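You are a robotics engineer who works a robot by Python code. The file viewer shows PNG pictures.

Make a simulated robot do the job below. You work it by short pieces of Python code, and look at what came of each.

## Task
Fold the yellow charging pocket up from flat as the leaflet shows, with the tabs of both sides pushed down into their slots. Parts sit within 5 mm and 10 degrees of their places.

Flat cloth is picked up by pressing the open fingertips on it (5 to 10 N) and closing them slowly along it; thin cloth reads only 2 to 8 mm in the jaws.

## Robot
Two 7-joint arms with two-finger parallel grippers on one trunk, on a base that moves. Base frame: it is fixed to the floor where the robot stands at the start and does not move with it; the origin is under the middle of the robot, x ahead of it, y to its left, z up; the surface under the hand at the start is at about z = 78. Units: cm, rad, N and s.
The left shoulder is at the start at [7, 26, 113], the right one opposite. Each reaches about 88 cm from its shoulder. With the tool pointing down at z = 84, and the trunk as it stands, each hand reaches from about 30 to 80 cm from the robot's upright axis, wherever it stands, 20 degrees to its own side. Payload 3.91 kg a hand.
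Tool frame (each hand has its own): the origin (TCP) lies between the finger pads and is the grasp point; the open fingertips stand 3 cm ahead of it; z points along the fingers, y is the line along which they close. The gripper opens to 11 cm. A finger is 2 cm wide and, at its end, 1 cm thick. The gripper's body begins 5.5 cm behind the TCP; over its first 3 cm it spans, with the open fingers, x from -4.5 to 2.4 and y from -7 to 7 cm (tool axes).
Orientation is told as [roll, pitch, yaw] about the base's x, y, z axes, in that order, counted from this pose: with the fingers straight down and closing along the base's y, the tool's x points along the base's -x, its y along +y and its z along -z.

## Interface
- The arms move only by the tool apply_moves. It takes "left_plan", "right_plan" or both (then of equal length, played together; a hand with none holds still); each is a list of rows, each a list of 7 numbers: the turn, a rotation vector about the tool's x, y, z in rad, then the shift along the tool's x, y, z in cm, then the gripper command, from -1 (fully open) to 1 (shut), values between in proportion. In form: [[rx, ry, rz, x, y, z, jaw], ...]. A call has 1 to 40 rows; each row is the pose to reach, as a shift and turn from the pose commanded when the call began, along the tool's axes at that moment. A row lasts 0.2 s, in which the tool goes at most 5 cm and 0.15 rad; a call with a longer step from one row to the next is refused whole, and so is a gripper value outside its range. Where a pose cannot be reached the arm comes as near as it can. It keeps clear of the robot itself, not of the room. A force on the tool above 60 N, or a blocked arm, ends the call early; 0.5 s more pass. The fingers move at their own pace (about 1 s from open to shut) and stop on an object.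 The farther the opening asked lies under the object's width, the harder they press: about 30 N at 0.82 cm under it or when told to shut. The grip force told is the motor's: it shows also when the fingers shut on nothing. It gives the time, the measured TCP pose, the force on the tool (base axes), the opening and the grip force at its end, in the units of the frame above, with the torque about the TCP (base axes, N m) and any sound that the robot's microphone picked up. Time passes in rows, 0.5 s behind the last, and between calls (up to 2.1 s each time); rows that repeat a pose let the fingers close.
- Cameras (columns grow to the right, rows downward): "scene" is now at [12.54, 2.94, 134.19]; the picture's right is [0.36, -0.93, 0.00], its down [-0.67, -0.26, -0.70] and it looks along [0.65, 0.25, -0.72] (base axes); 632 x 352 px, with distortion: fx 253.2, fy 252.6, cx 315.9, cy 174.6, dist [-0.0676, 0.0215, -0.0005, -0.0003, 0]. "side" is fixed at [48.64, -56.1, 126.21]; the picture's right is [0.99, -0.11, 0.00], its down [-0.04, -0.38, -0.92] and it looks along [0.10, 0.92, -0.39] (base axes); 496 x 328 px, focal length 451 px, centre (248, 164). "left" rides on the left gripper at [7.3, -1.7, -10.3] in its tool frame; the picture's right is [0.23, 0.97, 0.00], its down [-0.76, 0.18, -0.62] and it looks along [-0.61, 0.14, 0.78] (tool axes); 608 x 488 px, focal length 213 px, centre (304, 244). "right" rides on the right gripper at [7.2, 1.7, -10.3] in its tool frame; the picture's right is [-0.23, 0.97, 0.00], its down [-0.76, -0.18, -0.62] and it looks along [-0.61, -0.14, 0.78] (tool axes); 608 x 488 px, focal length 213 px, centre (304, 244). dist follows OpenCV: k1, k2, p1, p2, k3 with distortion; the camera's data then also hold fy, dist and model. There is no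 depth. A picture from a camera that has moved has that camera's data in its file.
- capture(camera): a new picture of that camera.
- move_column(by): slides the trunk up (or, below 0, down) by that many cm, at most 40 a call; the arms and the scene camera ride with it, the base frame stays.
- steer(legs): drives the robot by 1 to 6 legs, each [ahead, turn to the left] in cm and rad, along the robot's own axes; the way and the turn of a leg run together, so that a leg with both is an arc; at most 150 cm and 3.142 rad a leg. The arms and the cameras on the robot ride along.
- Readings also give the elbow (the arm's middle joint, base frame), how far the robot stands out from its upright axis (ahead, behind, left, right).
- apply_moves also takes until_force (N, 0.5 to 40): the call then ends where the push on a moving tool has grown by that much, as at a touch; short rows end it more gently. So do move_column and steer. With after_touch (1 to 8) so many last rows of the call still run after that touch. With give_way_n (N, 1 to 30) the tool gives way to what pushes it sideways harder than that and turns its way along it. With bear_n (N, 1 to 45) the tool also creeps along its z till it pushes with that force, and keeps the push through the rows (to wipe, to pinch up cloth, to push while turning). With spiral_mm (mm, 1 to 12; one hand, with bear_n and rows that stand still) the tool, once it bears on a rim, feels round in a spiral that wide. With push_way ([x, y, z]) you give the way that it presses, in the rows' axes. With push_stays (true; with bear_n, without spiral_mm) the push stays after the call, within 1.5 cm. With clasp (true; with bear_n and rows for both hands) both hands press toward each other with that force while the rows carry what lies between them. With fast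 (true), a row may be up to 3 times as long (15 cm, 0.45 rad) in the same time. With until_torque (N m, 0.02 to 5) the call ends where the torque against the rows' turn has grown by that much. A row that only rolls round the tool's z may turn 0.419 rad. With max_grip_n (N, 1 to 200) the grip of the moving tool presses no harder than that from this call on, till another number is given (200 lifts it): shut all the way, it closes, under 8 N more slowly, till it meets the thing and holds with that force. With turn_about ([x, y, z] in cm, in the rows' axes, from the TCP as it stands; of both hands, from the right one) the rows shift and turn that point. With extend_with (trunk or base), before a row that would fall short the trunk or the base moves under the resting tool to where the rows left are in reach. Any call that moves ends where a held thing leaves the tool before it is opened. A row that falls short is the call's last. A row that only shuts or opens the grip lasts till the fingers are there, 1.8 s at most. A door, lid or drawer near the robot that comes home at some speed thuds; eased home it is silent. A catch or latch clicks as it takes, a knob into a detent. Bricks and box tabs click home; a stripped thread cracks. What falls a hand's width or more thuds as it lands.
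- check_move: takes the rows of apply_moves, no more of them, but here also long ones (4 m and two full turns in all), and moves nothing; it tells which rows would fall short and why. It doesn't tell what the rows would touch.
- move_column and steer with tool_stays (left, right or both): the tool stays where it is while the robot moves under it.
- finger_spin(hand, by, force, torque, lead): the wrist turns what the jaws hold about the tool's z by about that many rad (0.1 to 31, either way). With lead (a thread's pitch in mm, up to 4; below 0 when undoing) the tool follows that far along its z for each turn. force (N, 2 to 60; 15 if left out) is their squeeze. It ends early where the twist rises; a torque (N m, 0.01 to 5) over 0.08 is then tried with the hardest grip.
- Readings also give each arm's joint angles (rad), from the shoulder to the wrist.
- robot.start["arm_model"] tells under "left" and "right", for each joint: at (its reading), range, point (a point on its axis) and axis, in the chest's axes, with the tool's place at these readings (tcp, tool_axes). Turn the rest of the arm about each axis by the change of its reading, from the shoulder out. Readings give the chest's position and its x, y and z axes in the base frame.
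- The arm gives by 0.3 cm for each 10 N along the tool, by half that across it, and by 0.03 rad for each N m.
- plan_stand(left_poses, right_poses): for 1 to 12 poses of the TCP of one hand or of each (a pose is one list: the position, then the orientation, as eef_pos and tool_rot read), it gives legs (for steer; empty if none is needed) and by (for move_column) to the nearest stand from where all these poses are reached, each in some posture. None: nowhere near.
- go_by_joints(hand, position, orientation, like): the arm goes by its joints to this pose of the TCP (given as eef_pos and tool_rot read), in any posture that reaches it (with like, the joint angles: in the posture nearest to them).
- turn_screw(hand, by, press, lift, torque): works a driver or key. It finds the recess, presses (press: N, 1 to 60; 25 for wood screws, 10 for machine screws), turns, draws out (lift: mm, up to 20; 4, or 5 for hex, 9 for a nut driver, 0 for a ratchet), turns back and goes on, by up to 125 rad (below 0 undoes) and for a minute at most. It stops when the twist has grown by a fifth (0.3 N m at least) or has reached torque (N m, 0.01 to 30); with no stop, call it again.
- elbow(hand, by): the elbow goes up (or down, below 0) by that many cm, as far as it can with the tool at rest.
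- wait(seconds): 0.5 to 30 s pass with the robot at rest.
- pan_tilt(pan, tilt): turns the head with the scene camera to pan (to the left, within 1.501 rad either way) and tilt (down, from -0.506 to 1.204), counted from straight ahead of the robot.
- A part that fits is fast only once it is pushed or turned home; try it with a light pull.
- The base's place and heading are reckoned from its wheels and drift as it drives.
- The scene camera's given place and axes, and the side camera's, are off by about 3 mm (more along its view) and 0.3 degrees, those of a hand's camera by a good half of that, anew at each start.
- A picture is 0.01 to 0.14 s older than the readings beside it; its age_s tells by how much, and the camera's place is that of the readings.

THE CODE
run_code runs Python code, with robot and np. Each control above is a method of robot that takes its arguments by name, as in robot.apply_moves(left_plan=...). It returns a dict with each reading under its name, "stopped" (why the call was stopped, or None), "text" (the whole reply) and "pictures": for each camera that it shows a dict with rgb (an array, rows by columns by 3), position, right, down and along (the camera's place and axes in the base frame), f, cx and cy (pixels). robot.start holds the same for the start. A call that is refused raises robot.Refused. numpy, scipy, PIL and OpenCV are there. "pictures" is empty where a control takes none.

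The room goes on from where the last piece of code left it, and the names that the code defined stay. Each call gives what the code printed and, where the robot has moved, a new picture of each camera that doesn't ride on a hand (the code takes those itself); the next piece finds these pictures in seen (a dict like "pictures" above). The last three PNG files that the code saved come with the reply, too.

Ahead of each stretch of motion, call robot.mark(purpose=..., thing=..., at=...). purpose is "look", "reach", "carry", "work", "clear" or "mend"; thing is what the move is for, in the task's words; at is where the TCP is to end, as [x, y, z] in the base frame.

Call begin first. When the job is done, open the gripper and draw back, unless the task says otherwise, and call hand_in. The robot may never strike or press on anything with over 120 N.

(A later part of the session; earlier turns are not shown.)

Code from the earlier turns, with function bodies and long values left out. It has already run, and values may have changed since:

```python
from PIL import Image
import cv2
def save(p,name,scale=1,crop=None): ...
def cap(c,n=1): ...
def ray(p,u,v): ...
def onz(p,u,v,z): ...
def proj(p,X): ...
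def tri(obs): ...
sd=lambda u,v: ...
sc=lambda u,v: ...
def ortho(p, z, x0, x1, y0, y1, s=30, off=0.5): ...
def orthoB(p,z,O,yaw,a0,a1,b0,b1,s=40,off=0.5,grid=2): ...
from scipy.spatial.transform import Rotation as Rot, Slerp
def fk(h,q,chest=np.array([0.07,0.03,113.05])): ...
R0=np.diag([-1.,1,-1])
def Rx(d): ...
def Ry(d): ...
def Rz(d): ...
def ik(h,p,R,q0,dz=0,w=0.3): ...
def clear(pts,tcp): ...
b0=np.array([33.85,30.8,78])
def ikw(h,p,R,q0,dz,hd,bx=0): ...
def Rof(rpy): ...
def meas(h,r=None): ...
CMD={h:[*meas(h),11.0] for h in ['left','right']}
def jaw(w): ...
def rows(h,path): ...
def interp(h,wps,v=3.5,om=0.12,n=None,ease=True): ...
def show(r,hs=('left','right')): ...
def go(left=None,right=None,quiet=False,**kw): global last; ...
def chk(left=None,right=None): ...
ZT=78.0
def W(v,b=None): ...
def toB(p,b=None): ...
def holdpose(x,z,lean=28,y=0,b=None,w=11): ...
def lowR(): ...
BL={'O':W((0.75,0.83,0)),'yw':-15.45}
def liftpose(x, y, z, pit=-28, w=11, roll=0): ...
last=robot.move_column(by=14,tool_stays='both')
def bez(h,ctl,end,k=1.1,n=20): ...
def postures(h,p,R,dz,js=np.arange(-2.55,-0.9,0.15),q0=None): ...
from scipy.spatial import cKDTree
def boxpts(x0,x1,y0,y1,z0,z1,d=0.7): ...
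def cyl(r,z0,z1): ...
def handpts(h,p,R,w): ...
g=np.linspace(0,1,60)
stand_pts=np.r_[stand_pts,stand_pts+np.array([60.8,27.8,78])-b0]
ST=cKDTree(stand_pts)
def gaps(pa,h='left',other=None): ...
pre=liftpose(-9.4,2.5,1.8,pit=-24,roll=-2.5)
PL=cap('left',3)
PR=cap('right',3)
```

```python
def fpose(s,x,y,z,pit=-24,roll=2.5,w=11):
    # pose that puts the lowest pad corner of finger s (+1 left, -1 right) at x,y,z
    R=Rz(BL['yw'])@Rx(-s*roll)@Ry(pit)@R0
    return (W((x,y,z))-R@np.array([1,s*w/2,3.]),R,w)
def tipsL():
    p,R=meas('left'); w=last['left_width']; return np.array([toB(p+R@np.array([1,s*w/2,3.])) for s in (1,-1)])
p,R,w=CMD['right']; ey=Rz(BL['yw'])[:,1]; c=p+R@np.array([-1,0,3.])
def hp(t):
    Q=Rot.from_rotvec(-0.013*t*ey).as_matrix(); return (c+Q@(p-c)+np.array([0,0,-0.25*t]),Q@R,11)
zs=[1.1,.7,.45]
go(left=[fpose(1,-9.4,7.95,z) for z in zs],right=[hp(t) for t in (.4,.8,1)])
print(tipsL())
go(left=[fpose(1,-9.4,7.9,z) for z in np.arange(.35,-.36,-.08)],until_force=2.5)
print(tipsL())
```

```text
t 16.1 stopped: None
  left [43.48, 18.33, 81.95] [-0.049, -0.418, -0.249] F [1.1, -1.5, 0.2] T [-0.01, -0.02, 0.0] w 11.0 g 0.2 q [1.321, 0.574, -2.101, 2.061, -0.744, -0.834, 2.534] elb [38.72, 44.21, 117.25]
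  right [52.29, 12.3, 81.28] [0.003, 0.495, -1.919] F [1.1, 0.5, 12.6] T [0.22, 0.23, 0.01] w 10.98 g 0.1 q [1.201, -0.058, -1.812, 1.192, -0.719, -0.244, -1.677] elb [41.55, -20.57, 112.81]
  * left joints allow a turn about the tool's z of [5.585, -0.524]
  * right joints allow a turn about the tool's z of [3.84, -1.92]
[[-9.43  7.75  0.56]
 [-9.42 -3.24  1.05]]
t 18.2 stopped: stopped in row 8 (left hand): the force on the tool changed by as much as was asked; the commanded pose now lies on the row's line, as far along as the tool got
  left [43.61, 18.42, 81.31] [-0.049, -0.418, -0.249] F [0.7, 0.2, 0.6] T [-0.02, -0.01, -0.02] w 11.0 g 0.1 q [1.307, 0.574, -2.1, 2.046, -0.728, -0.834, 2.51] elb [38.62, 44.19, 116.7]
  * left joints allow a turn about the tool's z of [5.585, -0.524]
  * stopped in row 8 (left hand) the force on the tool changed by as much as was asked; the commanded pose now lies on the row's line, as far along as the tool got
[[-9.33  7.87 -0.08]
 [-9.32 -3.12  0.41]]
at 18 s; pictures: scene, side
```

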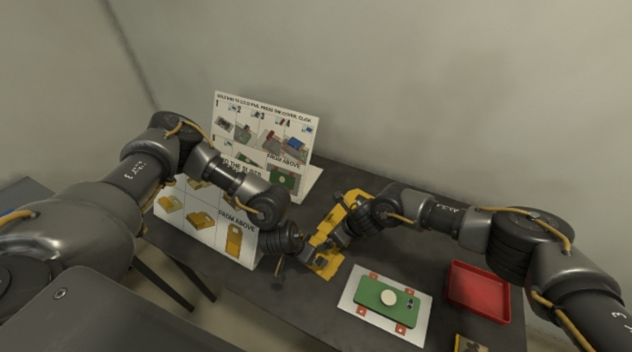

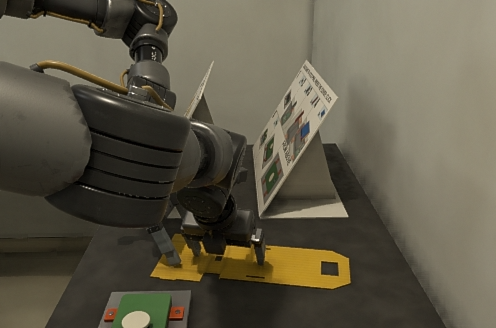

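```python
print(last['right_wrist_force'],last['right_wrist_torque'])
def FB(h='left'): return np.array(last[h+'_wrist_force'])@Rz(BL['yw'])
def pics(cl=(100,60,500,320),cr=(40,60,440,320),s=3):
    global PL,PR
    PL=cap('left',3); PR=cap('right',3)
    for p,c,n in ((PL,cl,'a.png'),(PR,cr,'b.png')):
        im=Image.fromarray((255*(np.clip(p['rgb'],0,255)/255)**0.75).astype(np.uint8)).crop(c)
        im.resize((int(im.width*s),int(im.height*s)),Image.LANCZOS).rotate(180).save(n)
robot.mark(purpose='work',thing='left side flap of the charging pocket',at=list(map(float,fpose(1,-9.35,4.2,2)[0])))
go(left=[fpose(1,-9.35,y,-0.07) for y in (7.7,7.55,7.45)])
print(tipsL(),FB(),FB('right')); pics()
```

```text
[-0.1, -0.4, 2.3] [0.06, 0.05, 0.04]
t 19.1 stopped: None
  left [43.26, 18.03, 81.41] [-0.049, -0.418, -0.249] F [0.1, -0.7, -0.3] T [-0.03, -0.01, 0.01] w 11.0 g 0.0 q [1.304, 0.565, -2.098, 2.053, -0.738, -0.845, 2.527] elb [38.8, 43.83, 116.85]
  * left joints allow a turn about the tool's z of [5.585, -0.524]
[[-9.56  7.4   0.02]
 [-9.55 -3.59  0.51]] [ 0.28 -0.65 -0.3 ] [ 0.2   0.78 -0.7 ]
at 19 s; pictures: scene, side, a.png, b.png
```

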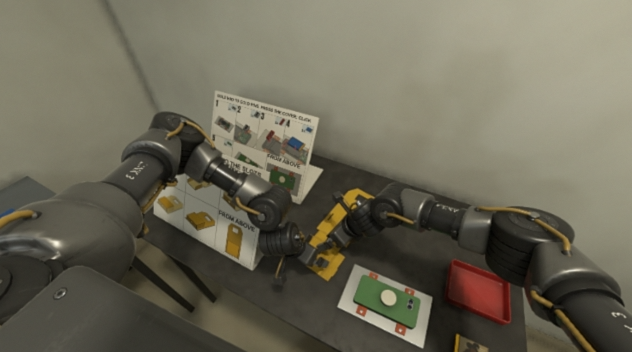

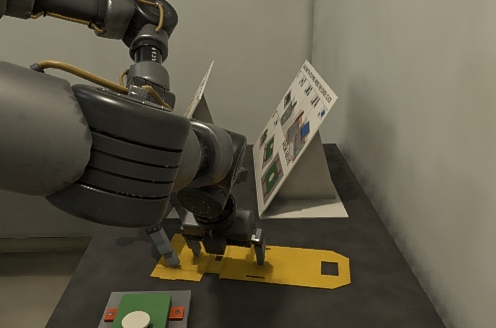

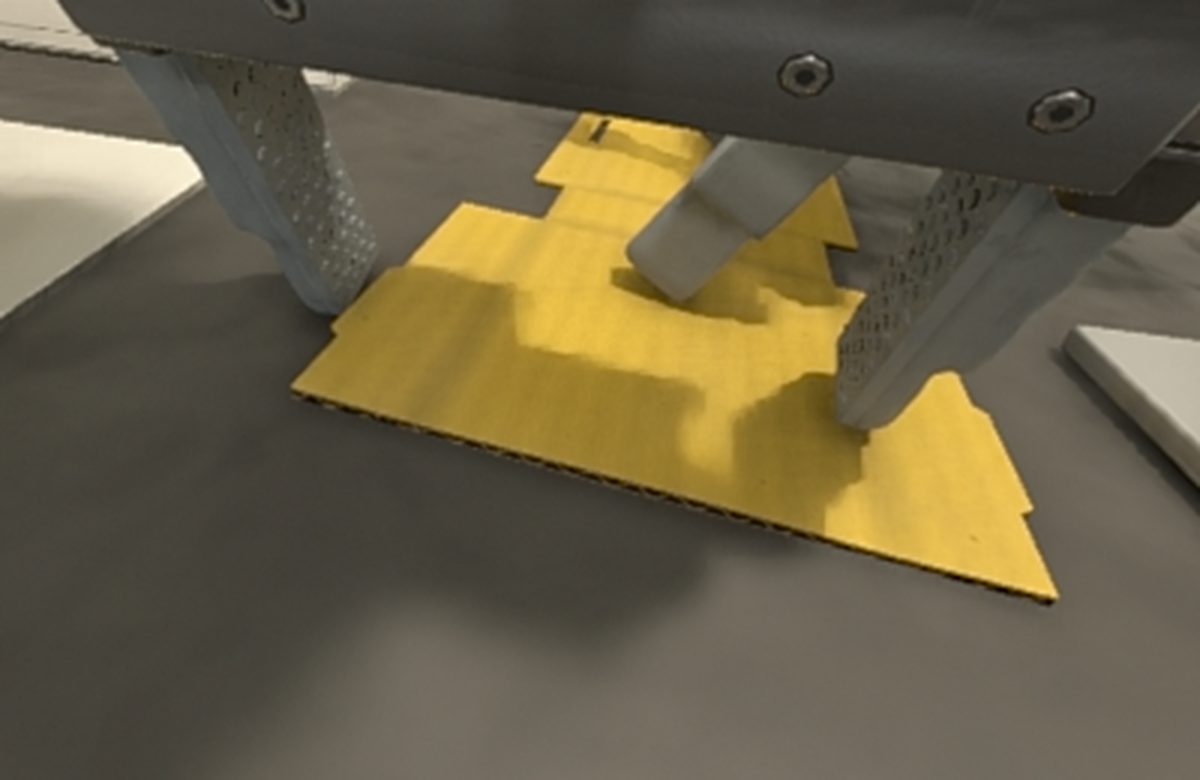

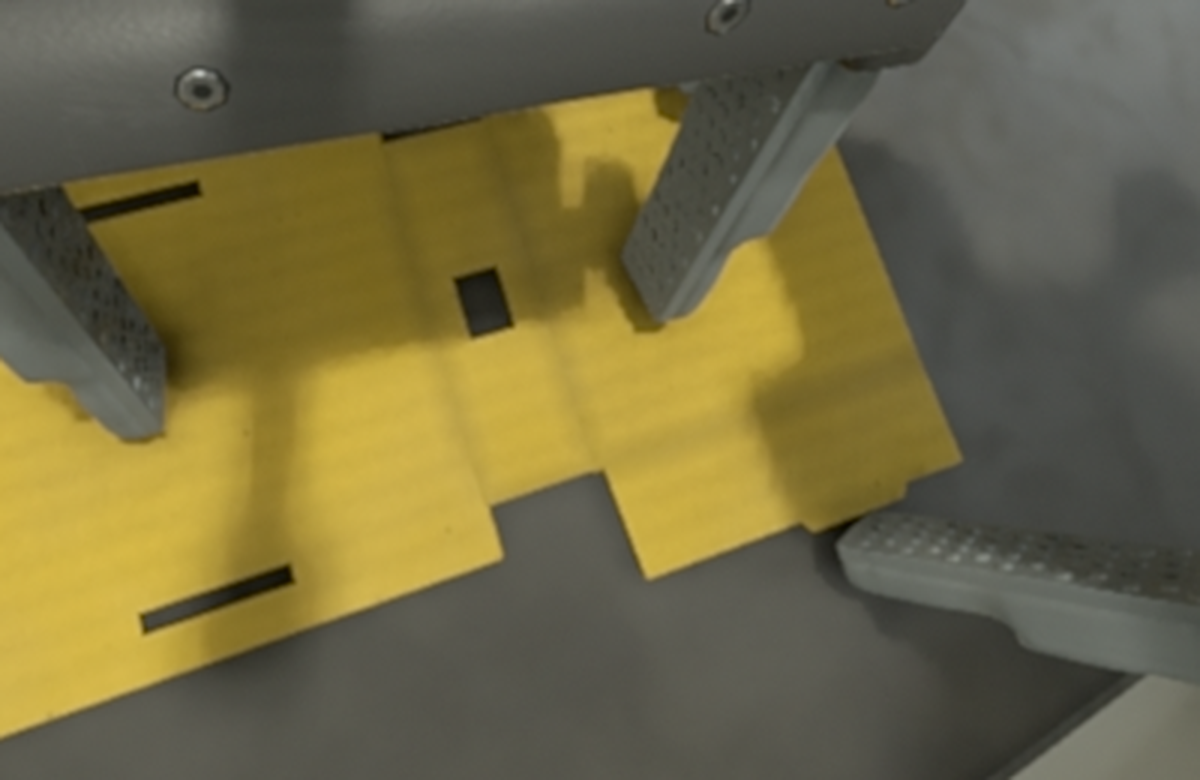

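```python
show(last,['right']); print(last['chest position'])
CMD['right'][0],CMD['right'][1]=meas('right')
p,R,w=CMD['right']
robot.mark(purpose='work',thing='front panel of the charging pocket (hold it down)',at=list(map(float,p)))
r=go(right=[tuple(CMD['right'])]*5,bear_n=20,push_way=list(map(float,R.T@np.array([0,0,-1.]))),push_stays=True)
print(r['text']); print(lowR(),tipsL())
PL=cap('left',3)
Image.fromarray(orthoB(PL,78.25,BL['O'],np.radians(BL['yw']),-14,4,-10,10,50)).save('c.png')
```

```text
t 19.1 stopped: None
  right [52.22, 12.26, 81.47] [0.0, 0.495, -1.919] F [0.4, 0.7, -0.7] T [0.02, 0.03, 0.01] w 11.0 g 0.0 q [1.203, -0.056, -1.81, 1.196, -0.721, -0.246, -1.676] elb [41.61, -20.8, 113.02]
  * left joints allow a turn about the tool's z of [5.585, -0.524]
[0.08, -0.03, 127.24]
t 20.3 stopped: None
  right [52.26, 12.27, 81.42] [0.0, 0.504, -1.917] F [-1.9, -5.5, 20.9] T [0.04, 0.19, 0.07] w 11.0 g 0.1 q [1.197, -0.056, -1.812, 1.187, -0.709, -0.239, -1.684] elb [41.68, -21.09, 113.09]
  * left_mean force [1.44, 1.39, -0.07]
  * right_mean force [-1.15, -3.53, 15.18]
  * right_still pressing with 20
  * right joints allow a turn about the tool's z of [3.84, -1.92]
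time: 20.3
left_eef_pos: [43.28, 18.06, 81.39]
left_tool_rot: [-0.045, -0.423, -0.252]
left_wrist_force: [1.6, 1.9, -0.5]
left_mean force: [1.44, 1.39, -0.07]
left_wrist_torque: [0.07, -0.04, -0.06]
left_width: 11.0
left_grip_force: 0.0
left_joint angles: [1.3, 0.565, -2.098, 2.049, -0.735, -0.846, 2.52]
left_elbow: [38.99, 43.91, 116.74]
right_eef_pos: [52.26, 12.27, 81.42]
right_tool_rot: [0.0, 0.504, -1.917]
right_wrist_force: [-1.9, -5.5, 20.9]
right_mean force: [-1.15, -3.53, 15.18]
right_still pressing with: 20
right_wrist_torque: [0.04, 0.19, 0.07]
right_width: 11.0
right_grip_force: 0.1
right_joint angles: [1.197, -0.056, -1.812, 1.187, -0.709, -0.239, -1.684]
right_elbow: [41.68, -21.09, 113.09]
right joints allow a turn about the tool's z of: [3.84, -1.92]
trunk travel left (down, up): [-78.1, 15.9]
robot x, y, heading: [-0.03, -0.24, 0.0]
stands out: [59.2, 28.4, 51.7, 32.3]
chest position: [-0.2, -0.04, 127.13]
chest axes: [[1.0, -0.0002, 0.0016], [0.0002, 1.0, 0.0006], [-0.0016, -0.0006, 1.0]]
head pan, tilt: [0.372, 0.799]
[ 0.39 -0.53  0.31] [[-9.53  7.45  0.02]
 [-9.54 -3.54  0.47]]
at 20 s; pictures: scene, side, c.png
```

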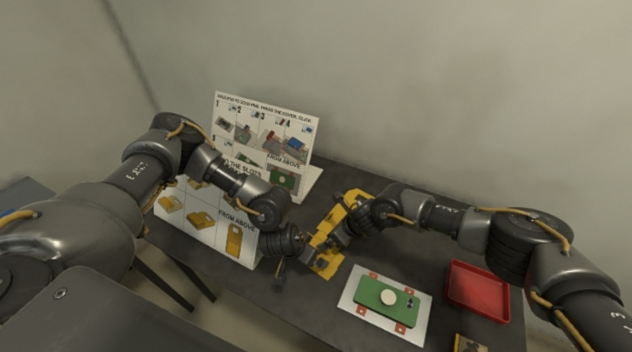

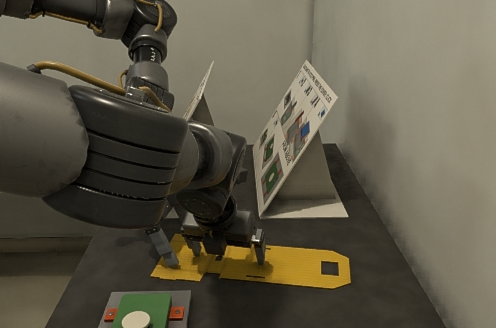

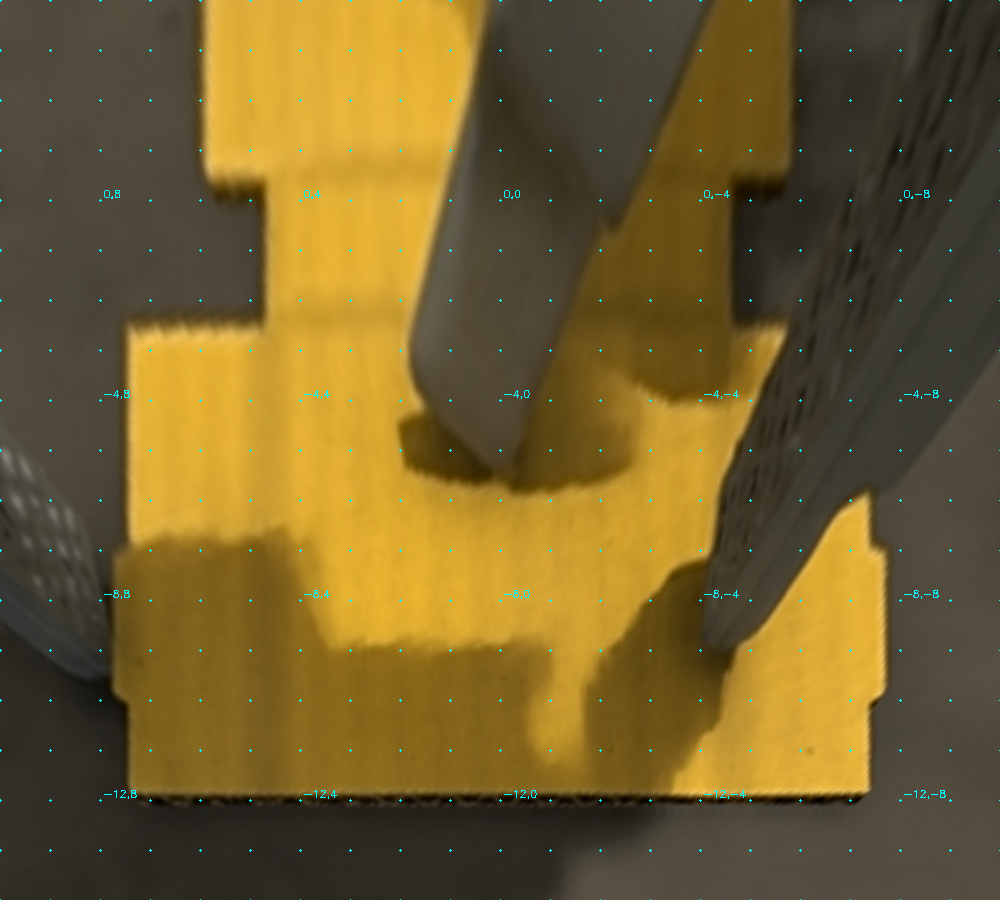

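```python
def arc(s,phi,pre=0.12,y0=7.45,z0=-0.07,x=-9.35,r=3.0):
    a=np.radians(phi); return fpose(s,x,s*(y0-r+(r-pre)*np.cos(a)),z0+(r-pre)*np.sin(a))
pa=[arc(1,a) for a in (0,2,6,11,17,24,31,38,46,54,60)]
robot.mark(purpose='work',thing='left side flap of the charging pocket',at=list(map(float,pa[-1][0])))
go(left=pa); print(tipsL(),FB(),FB('right')); pics()
```

```text
t 23.5 stopped: None
  left [42.98, 16.32, 83.87] [-0.047, -0.421, -0.248] F [0.8, -0.4, 0.7] T [-0.02, -0.06, 0.01] w 11.0 g 0.1 q [1.351, 0.511, -2.073, 2.103, -0.874, -0.843, 2.693] elb [40.17, 42.49, 118.46]
  * right_still pressing with 20
  * left joints allow a turn about the tool's z of [5.76, -0.349]
[[-9.38  5.69  2.49]
 [-9.35 -5.3   2.96]] [ 0.88 -0.17  0.7 ] [ 0.05 -3.2  19.  ]
at 23 s; pictures: scene, side, a.png, b.png
```

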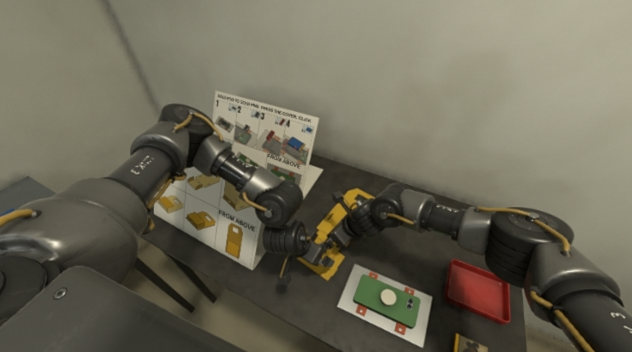

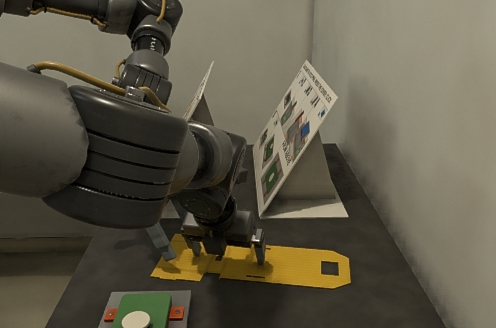

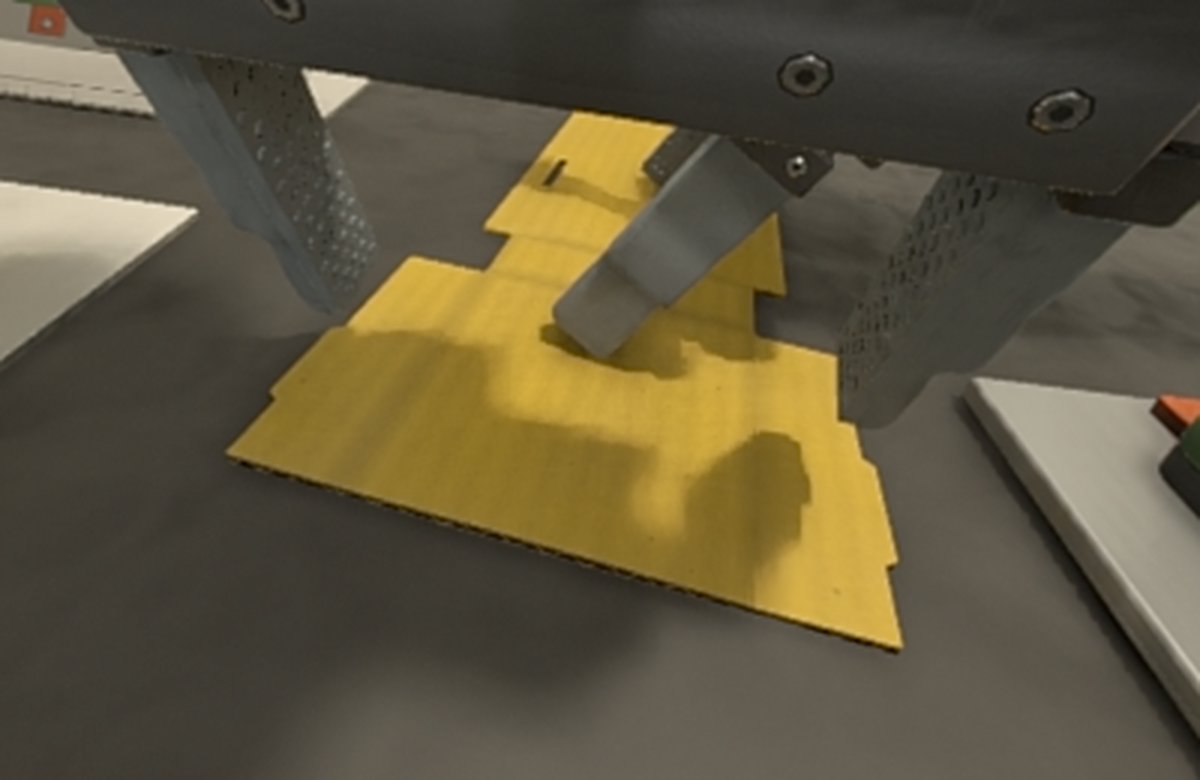

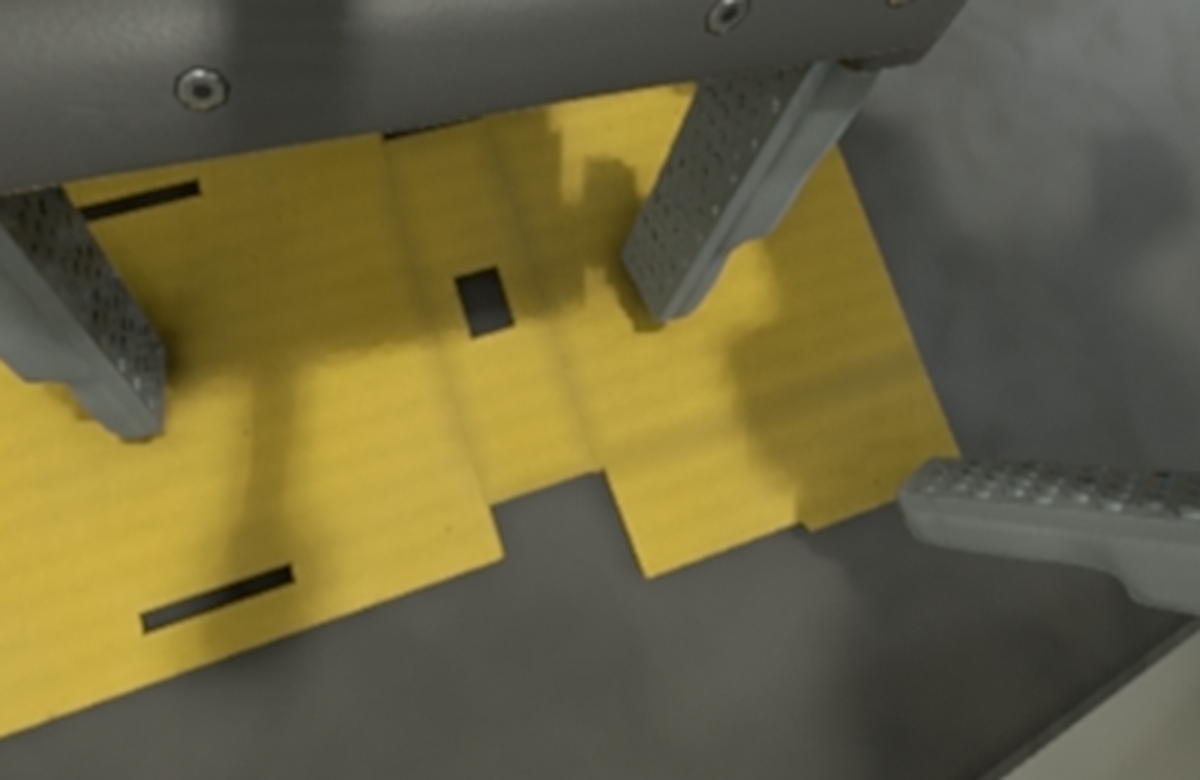

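```python
robot.mark(purpose='mend',thing='left side flap of the charging pocket',at=list(map(float,fpose(1,-9.35,7.2,-.15)[0])))
pa=[fpose(1,-9.3,y,z) for y,z in [(6.8,2.0),(7.7,1.1),(7.95,.3),(7.9,-.1),(7.7,-.2),(7.45,-.2),(7.2,-.2),(7.2,-.2)]]
go(left=pa); print(tipsL(),FB(),FB('right')); pics((340,170,440,260),(90,100,210,190),10)
```

```text
t 25.3 stopped: None
  left [43.49, 17.96, 81.37] [-0.033, -0.423, -0.253] F [0.8, 3.6, 5.5] T [0.41, -0.11, 0.02] w 11.0 g 0.0 q [1.299, 0.557, -2.091, 2.039, -0.754, -0.848, 2.531] elb [38.88, 43.61, 116.37]
  * right_still pressing with 20
  * left joints allow a turn about the tool's z of [5.585, -0.524]
[[-9.32  7.45  0.06]
 [-9.29 -3.55  0.39]] [-0.19  3.68  5.5 ] [ 0.13 -3.49 20.8 ]
at 25 s; pictures: scene, side, a.png, b.png
```

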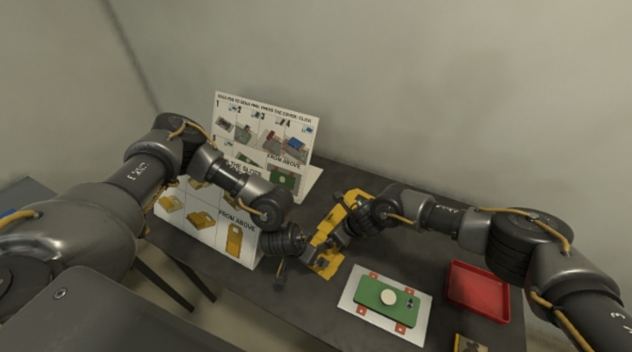

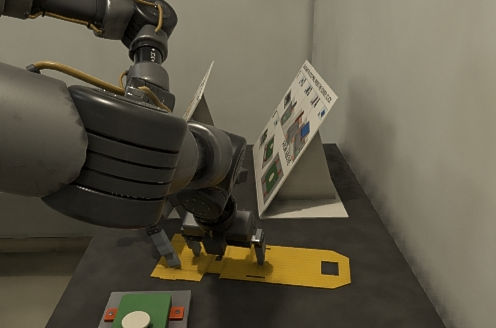

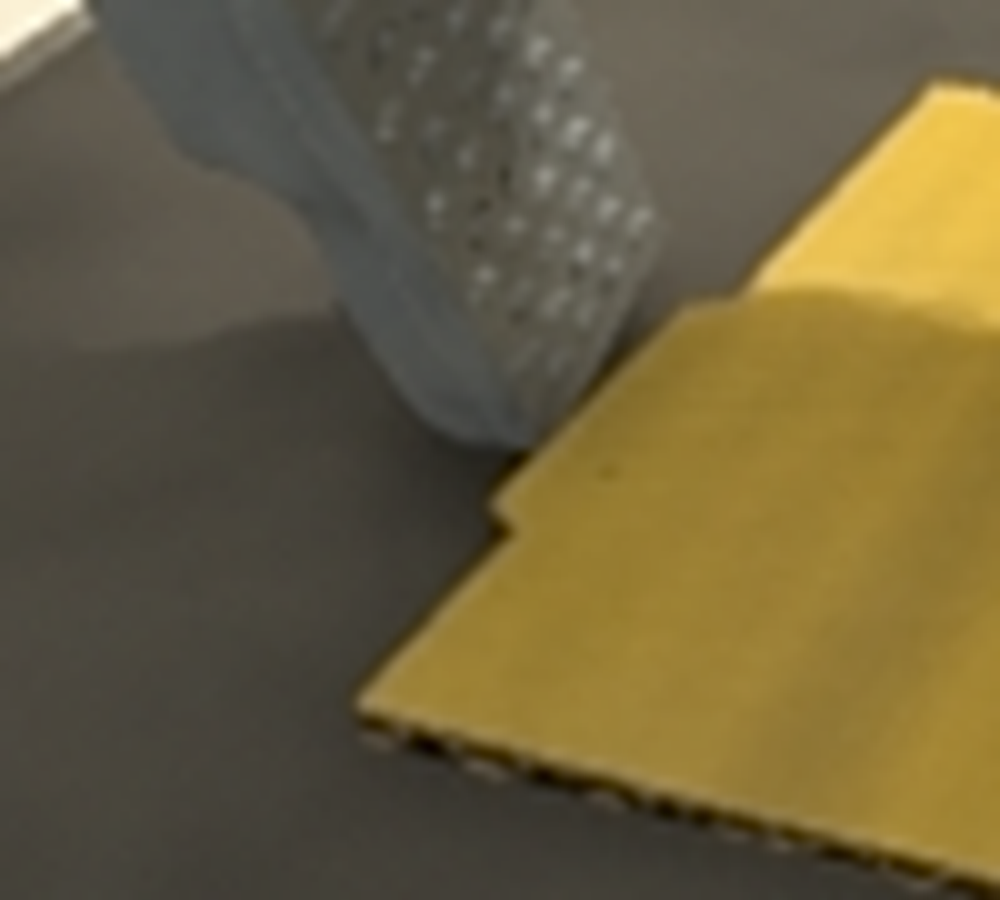

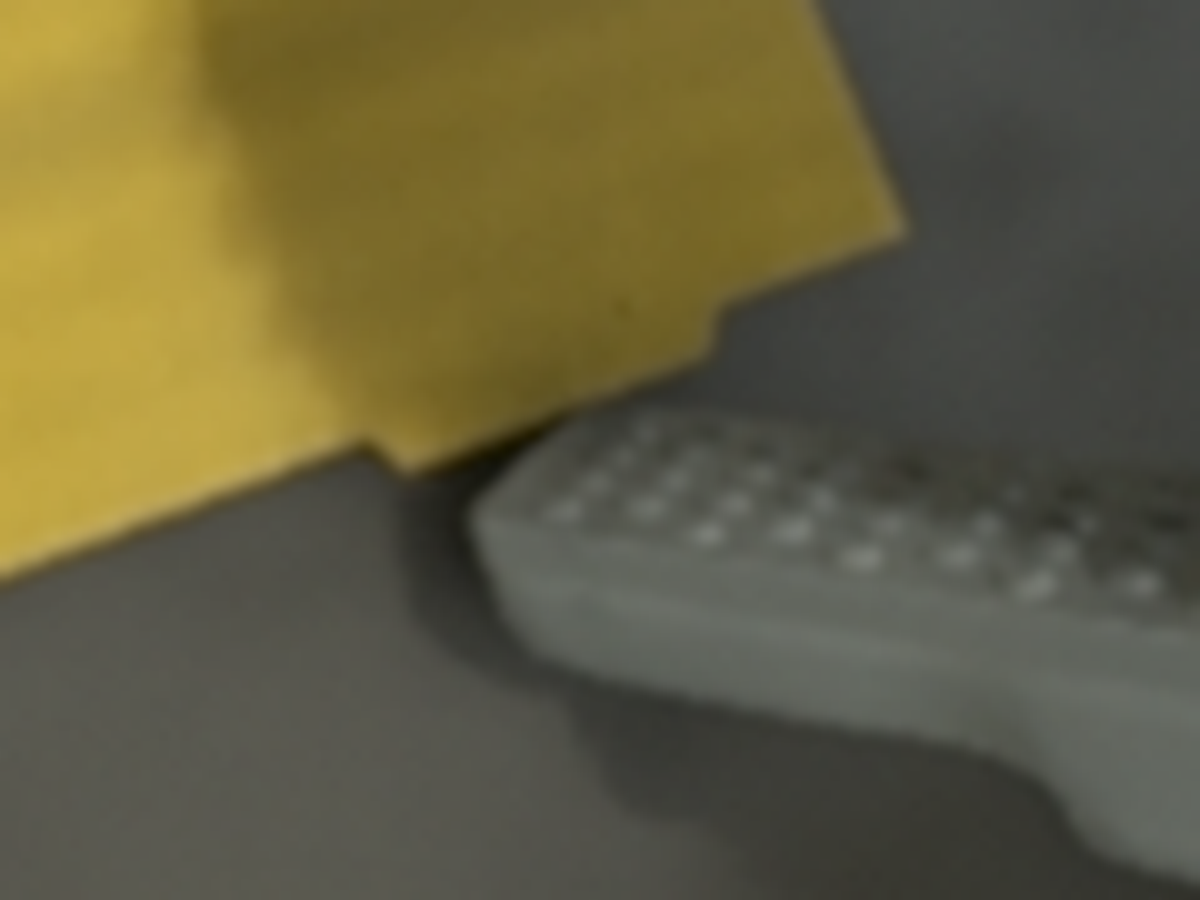

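```python
robot.mark(purpose='work',thing='left side flap of the charging pocket',at=list(map(float,fpose(1,-9.3,6.8,.4)[0])))
go(left=[fpose(1,-9.3,y,z) for y,z in [(7.0,-.15),(6.85,-.08)]]); print(tipsL(),FB(),FB('right'))
go(left=[fpose(1,-9.3,y,z) for y,z in [(6.82,.05),(6.8,.2),(6.78,.35)]]); print(tipsL(),FB(),FB('right')); pics((340,170,440,260),(90,100,210,190),10)
```

```text
t 26.1 stopped: None
  left [43.39, 17.76, 81.33] [-0.028, -0.424, -0.251] F [1.3, 10.3, 3.6] T [0.45, -0.1, 0.09] w 11.0 g 0.8 q [1.299, 0.545, -2.089, 2.037, -0.775, -0.853, 2.555] elb [39.3, 43.14, 116.73]
  * right_still pressing with 20
  * left joints allow a turn about the tool's z of [5.585, -0.524]
[[-9.38  7.24  0.04]
 [-9.3  -3.75  0.33]] [-1.49 10.27  3.6 ] [ 0.45 -4.65 19.5 ]
t 27.1 stopped: None
  left [43.52, 17.86, 81.52] [-0.035, -0.419, -0.251] F [0.4, 8.7, -1.0] T [0.23, -0.05, 0.11] w 11.0 g 0.0 q [1.304, 0.55, -2.084, 2.046, -0.782, -0.846, 2.562] elb [39.26, 43.5, 116.53]
  * right_still pressing with 20
  * left joints allow a turn about the tool's z of [5.76, -0.524]
[[-9.28  7.35  0.2 ]
 [-9.24 -3.64  0.55]] [-1.93  8.49 -1.  ] [-0.3  -5.68 19.7 ]
at 27 s; pictures: scene, side, a.png, b.png
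```

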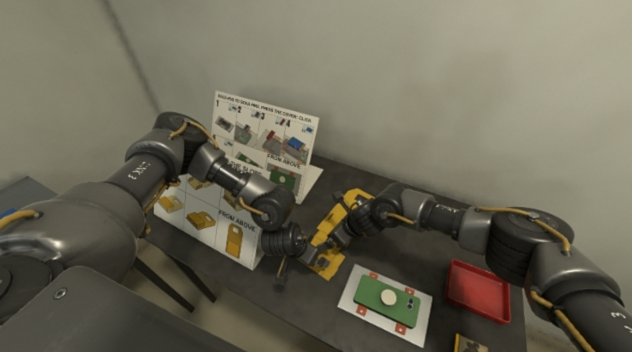

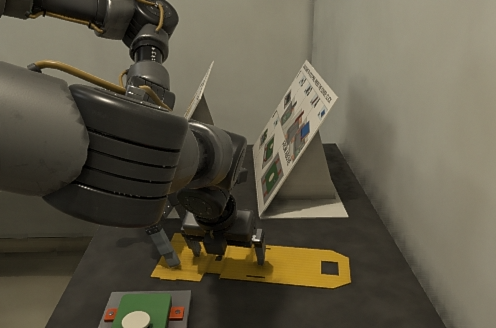

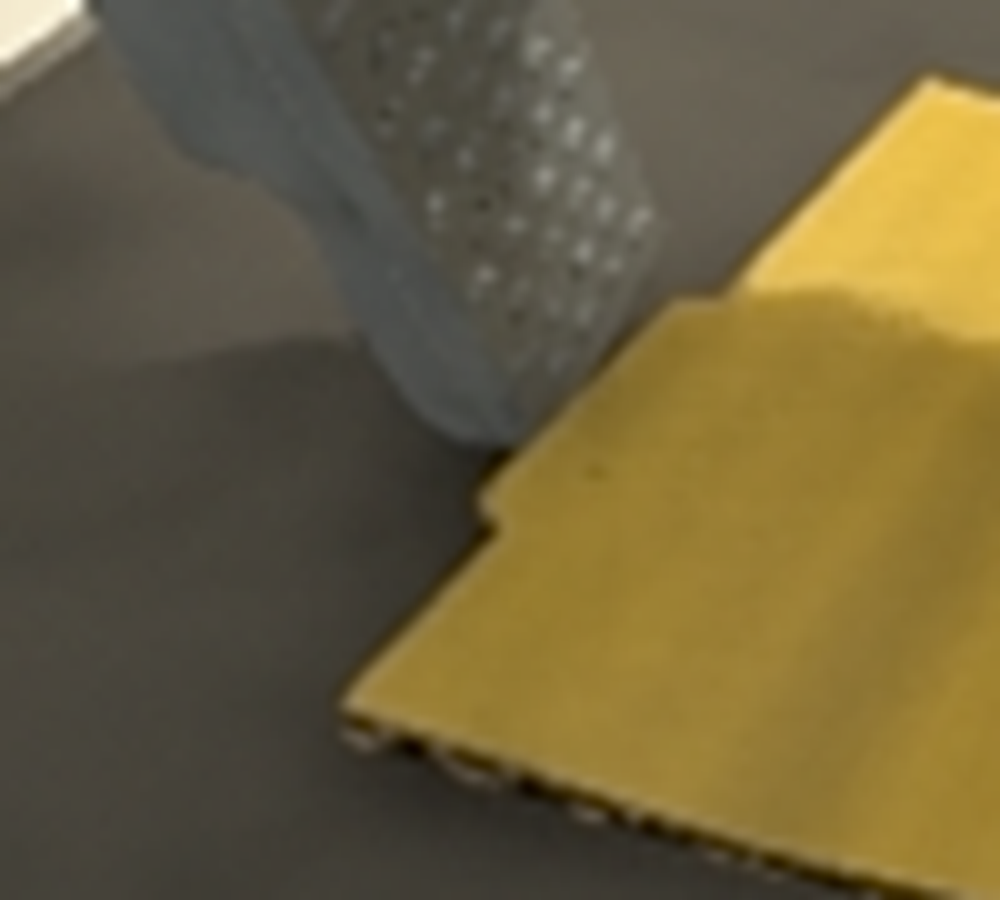

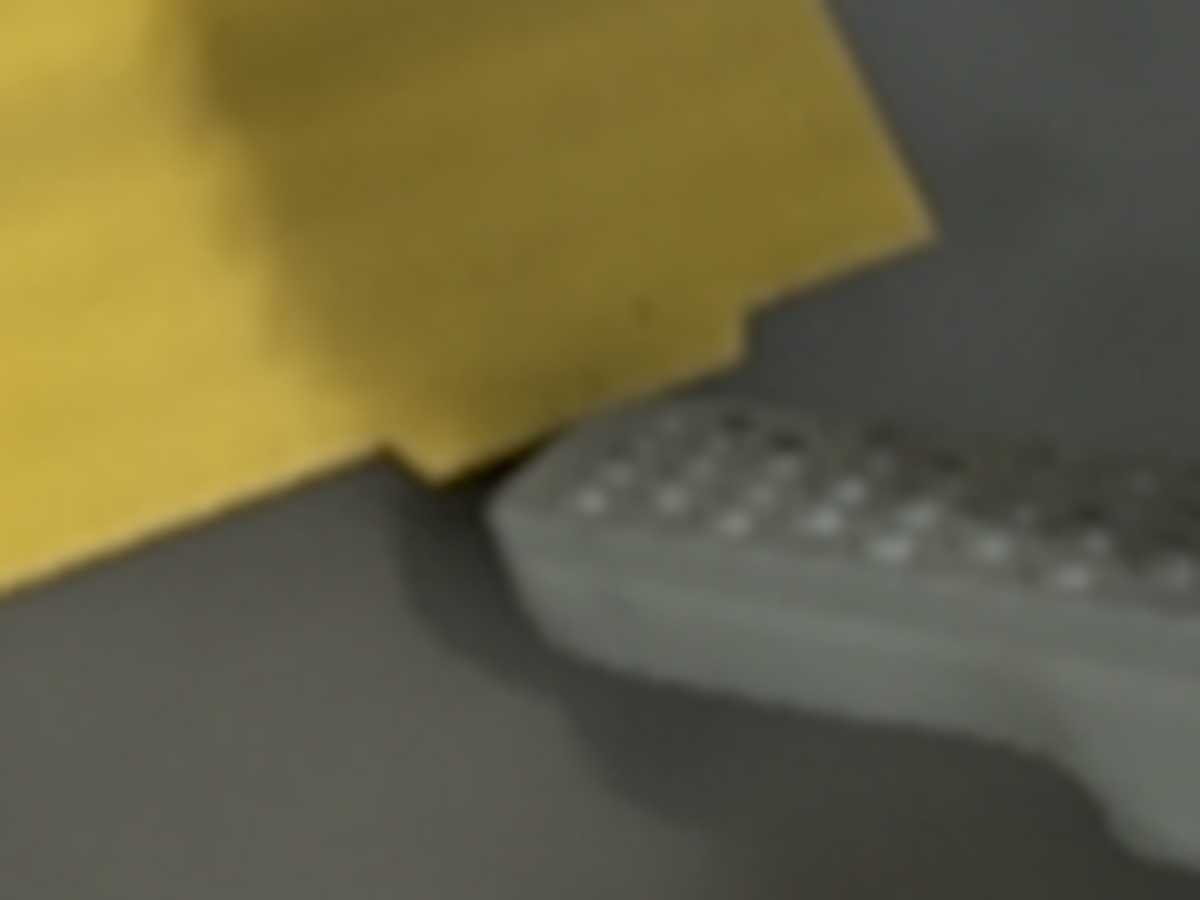

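```python
def arc(s,phi,r=2.35,yc=4.45,zc=0.15,x=-9.3,**k):
    a=np.radians(phi); return fpose(s,x,s*(yc+r*np.cos(a)),zc+r*np.sin(a),**k)
pa=[arc(1,a) for a in (9,14,20,27,34,42,50)]
robot.mark(purpose='work',thing='left side flap of the charging pocket',at=list(map(float,pa[-1][0])))
go(left=pa); print(tipsL(),FB(),FB('right')); pics((280,150,460,280),(70,80,270,220),6)
```

```text
t 29.2 stopped: None
  left [43.13, 16.27, 83.24] [-0.047, -0.419, -0.251] F [0.4, -0.2, 0.0] T [0.03, 0.01, -0.02] w 11.0 g 0.0 q [1.335, 0.515, -2.066, 2.084, -0.862, -0.841, 2.665] elb [40.07, 42.37, 117.6]
  * right_still pressing with 20
  * left joints allow a turn about the tool's z of [5.76, -0.349]
[[-9.21  5.68  1.86]
 [-9.21 -5.31  2.33]] [ 0.44 -0.09  0.  ] [ 1.38 -4.6  18.5 ]
at 29 s; pictures: scene, side, a.png, b.png
```

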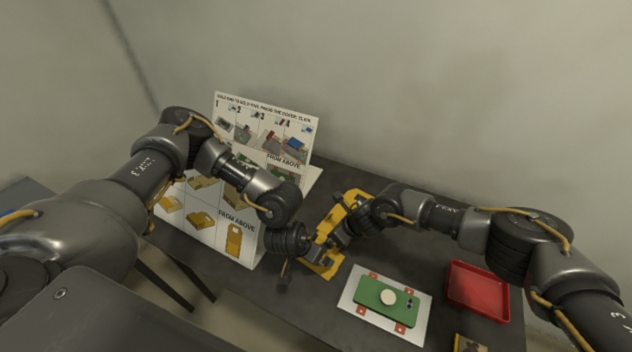

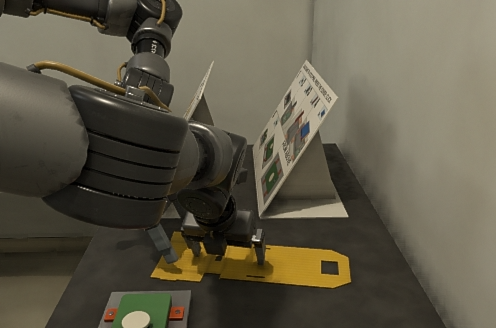

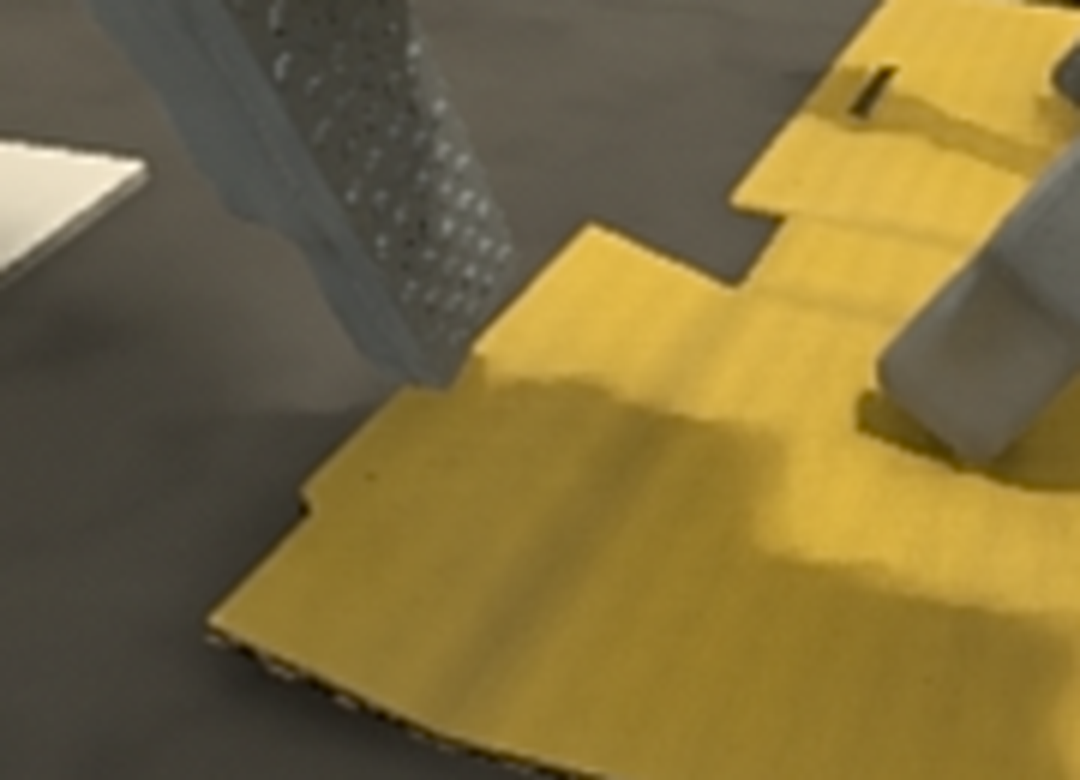

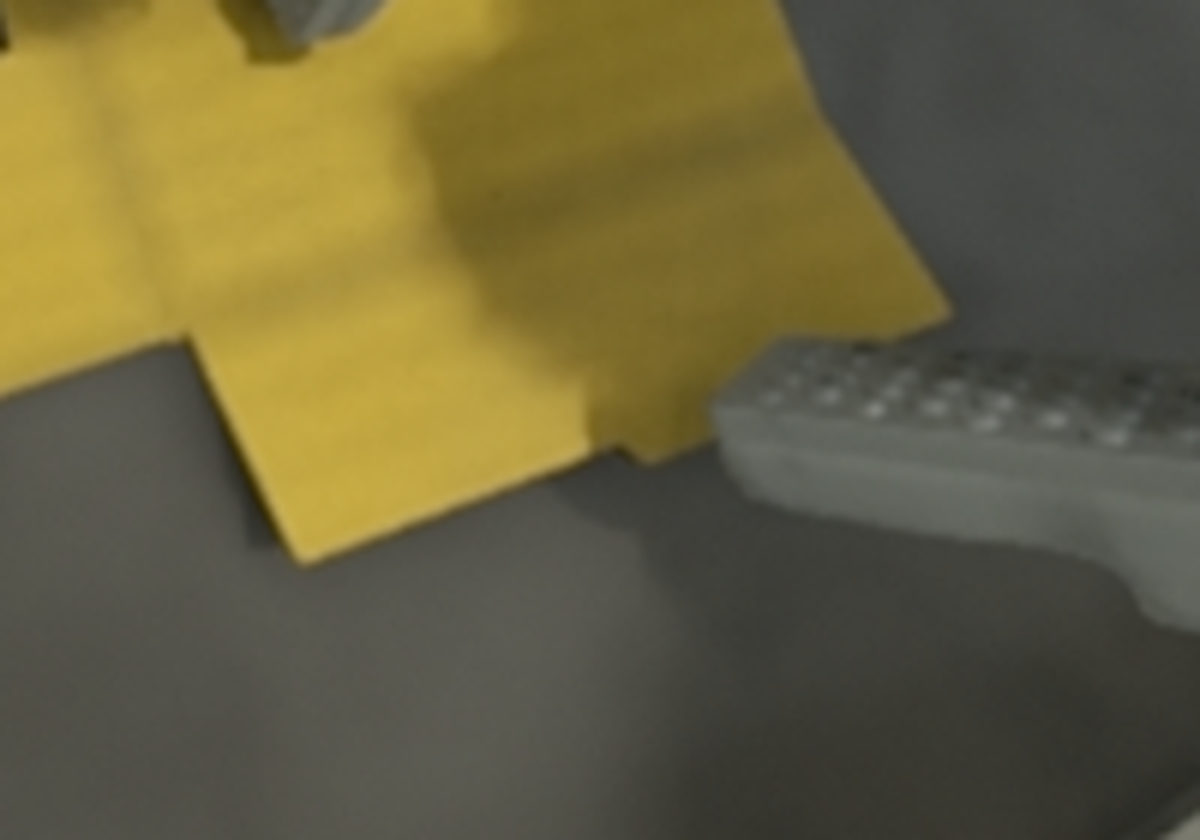

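```python
G=dict(t=0.27,hz=0.135,h1=0.15,h2=-2.72,hy=4.58)
def rot_about(X,R,c): return (np.asarray(X,float)-c)@R.T+c
def front_map(X,t1,t2):
    X=rot_about(X,Ry(t2),np.array([G['h2'],0,G['hz']])); return rot_about(X,Ry(t1),np.array([G['h1'],0,G['hz']]))
def flap_map(X,s,f,t1,t2): return front_map(rot_about(X,Rx(s*f),np.array([0,s*G['hy'],G['hz']])),t1,t2)
def model(fl,fr,t1,t2,z=None):
    z=G['t'] if z is None else z; hy=G['hy']; L=lambda pts:np.array([(a,b,z) for a,b in pts]); out=[]
    out.append(np.array([(a,b,G['t']) for a,b in [(0,hy),(0,5.8),(19.9,5.8),(22.3,3.6),(22.3,-3.6),(19.9,-5.8),(0,-5.8),(0,-hy)]]))
    for s in (1,-1): out.append(np.array([(a,s*b,G['t']) for a,b in [(4.69,4.39),(8,4.39),(8,4.8),(4.69,4.8),(4.69,4.39)]]))
    out.append(rot_about(L([(G['h1'],hy),(G['h2'],hy),(G['h2'],-hy),(G['h1'],-hy),(G['h1'],hy)]),Ry(t1),np.array([G['h1'],0,G['hz']])))
    out.append(rot_about(L([(-.73,.78),(-1.88,.78),(-1.88,-.78),(-.73,-.78),(-.73,.78)]),Ry(t1),np.array([G['h1'],0,G['hz']])))
    out.append(front_map(L([(G['h2'],hy),(-12.15,hy),(-12.15,-hy),(G['h2'],-hy)]),t1,t2))
    for s,f in ((1,fl),(-1,fr)):
        out.append(flap_map(L([(a,s*b) for a,b in [(-2.95,hy),(-3.08,7.26),(-7.33,7.26),(-7.5,7.57),(-10.2,7.57),(-10.4,7.26),(-12.15,7.26),(-12.15,hy)]]),s,f,t1,t2))
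    return out
def overlay(p,st,name,crop=None,s=3,z=None,b=None,rot=True,gamma=.75):
    crop=crop or (0,0,p['rgb'].shape[1],p['rgb'].shape[0])
    im=Image.fromarray((255*(np.clip(p['rgb'],0,255)/255)**gamma).astype(np.uint8)).crop(crop); im=np.array(im.resize((int(im.width*s),int(im.height*s)),Image.LANCZOS))
    for X in model(*st,z=z):
        uv=(proj(p,W(X,b))-np.array(crop[:2]))*s; cv2.polylines(im,[np.round(uv*8).astype(np.int32)],False,(0,255,255),1,cv2.LINE_AA,3)
    Image.fromarray(im).rotate(180 if rot else 0).save(name)
overlay(PL,(13,0,0,0),'a.png',(100,60,500,320),4); overlay(PR,(13,0,0,0),'b.png',(40,60,440,320),4)
```

```text
at 29 s; pictures: a.png, b.png
```

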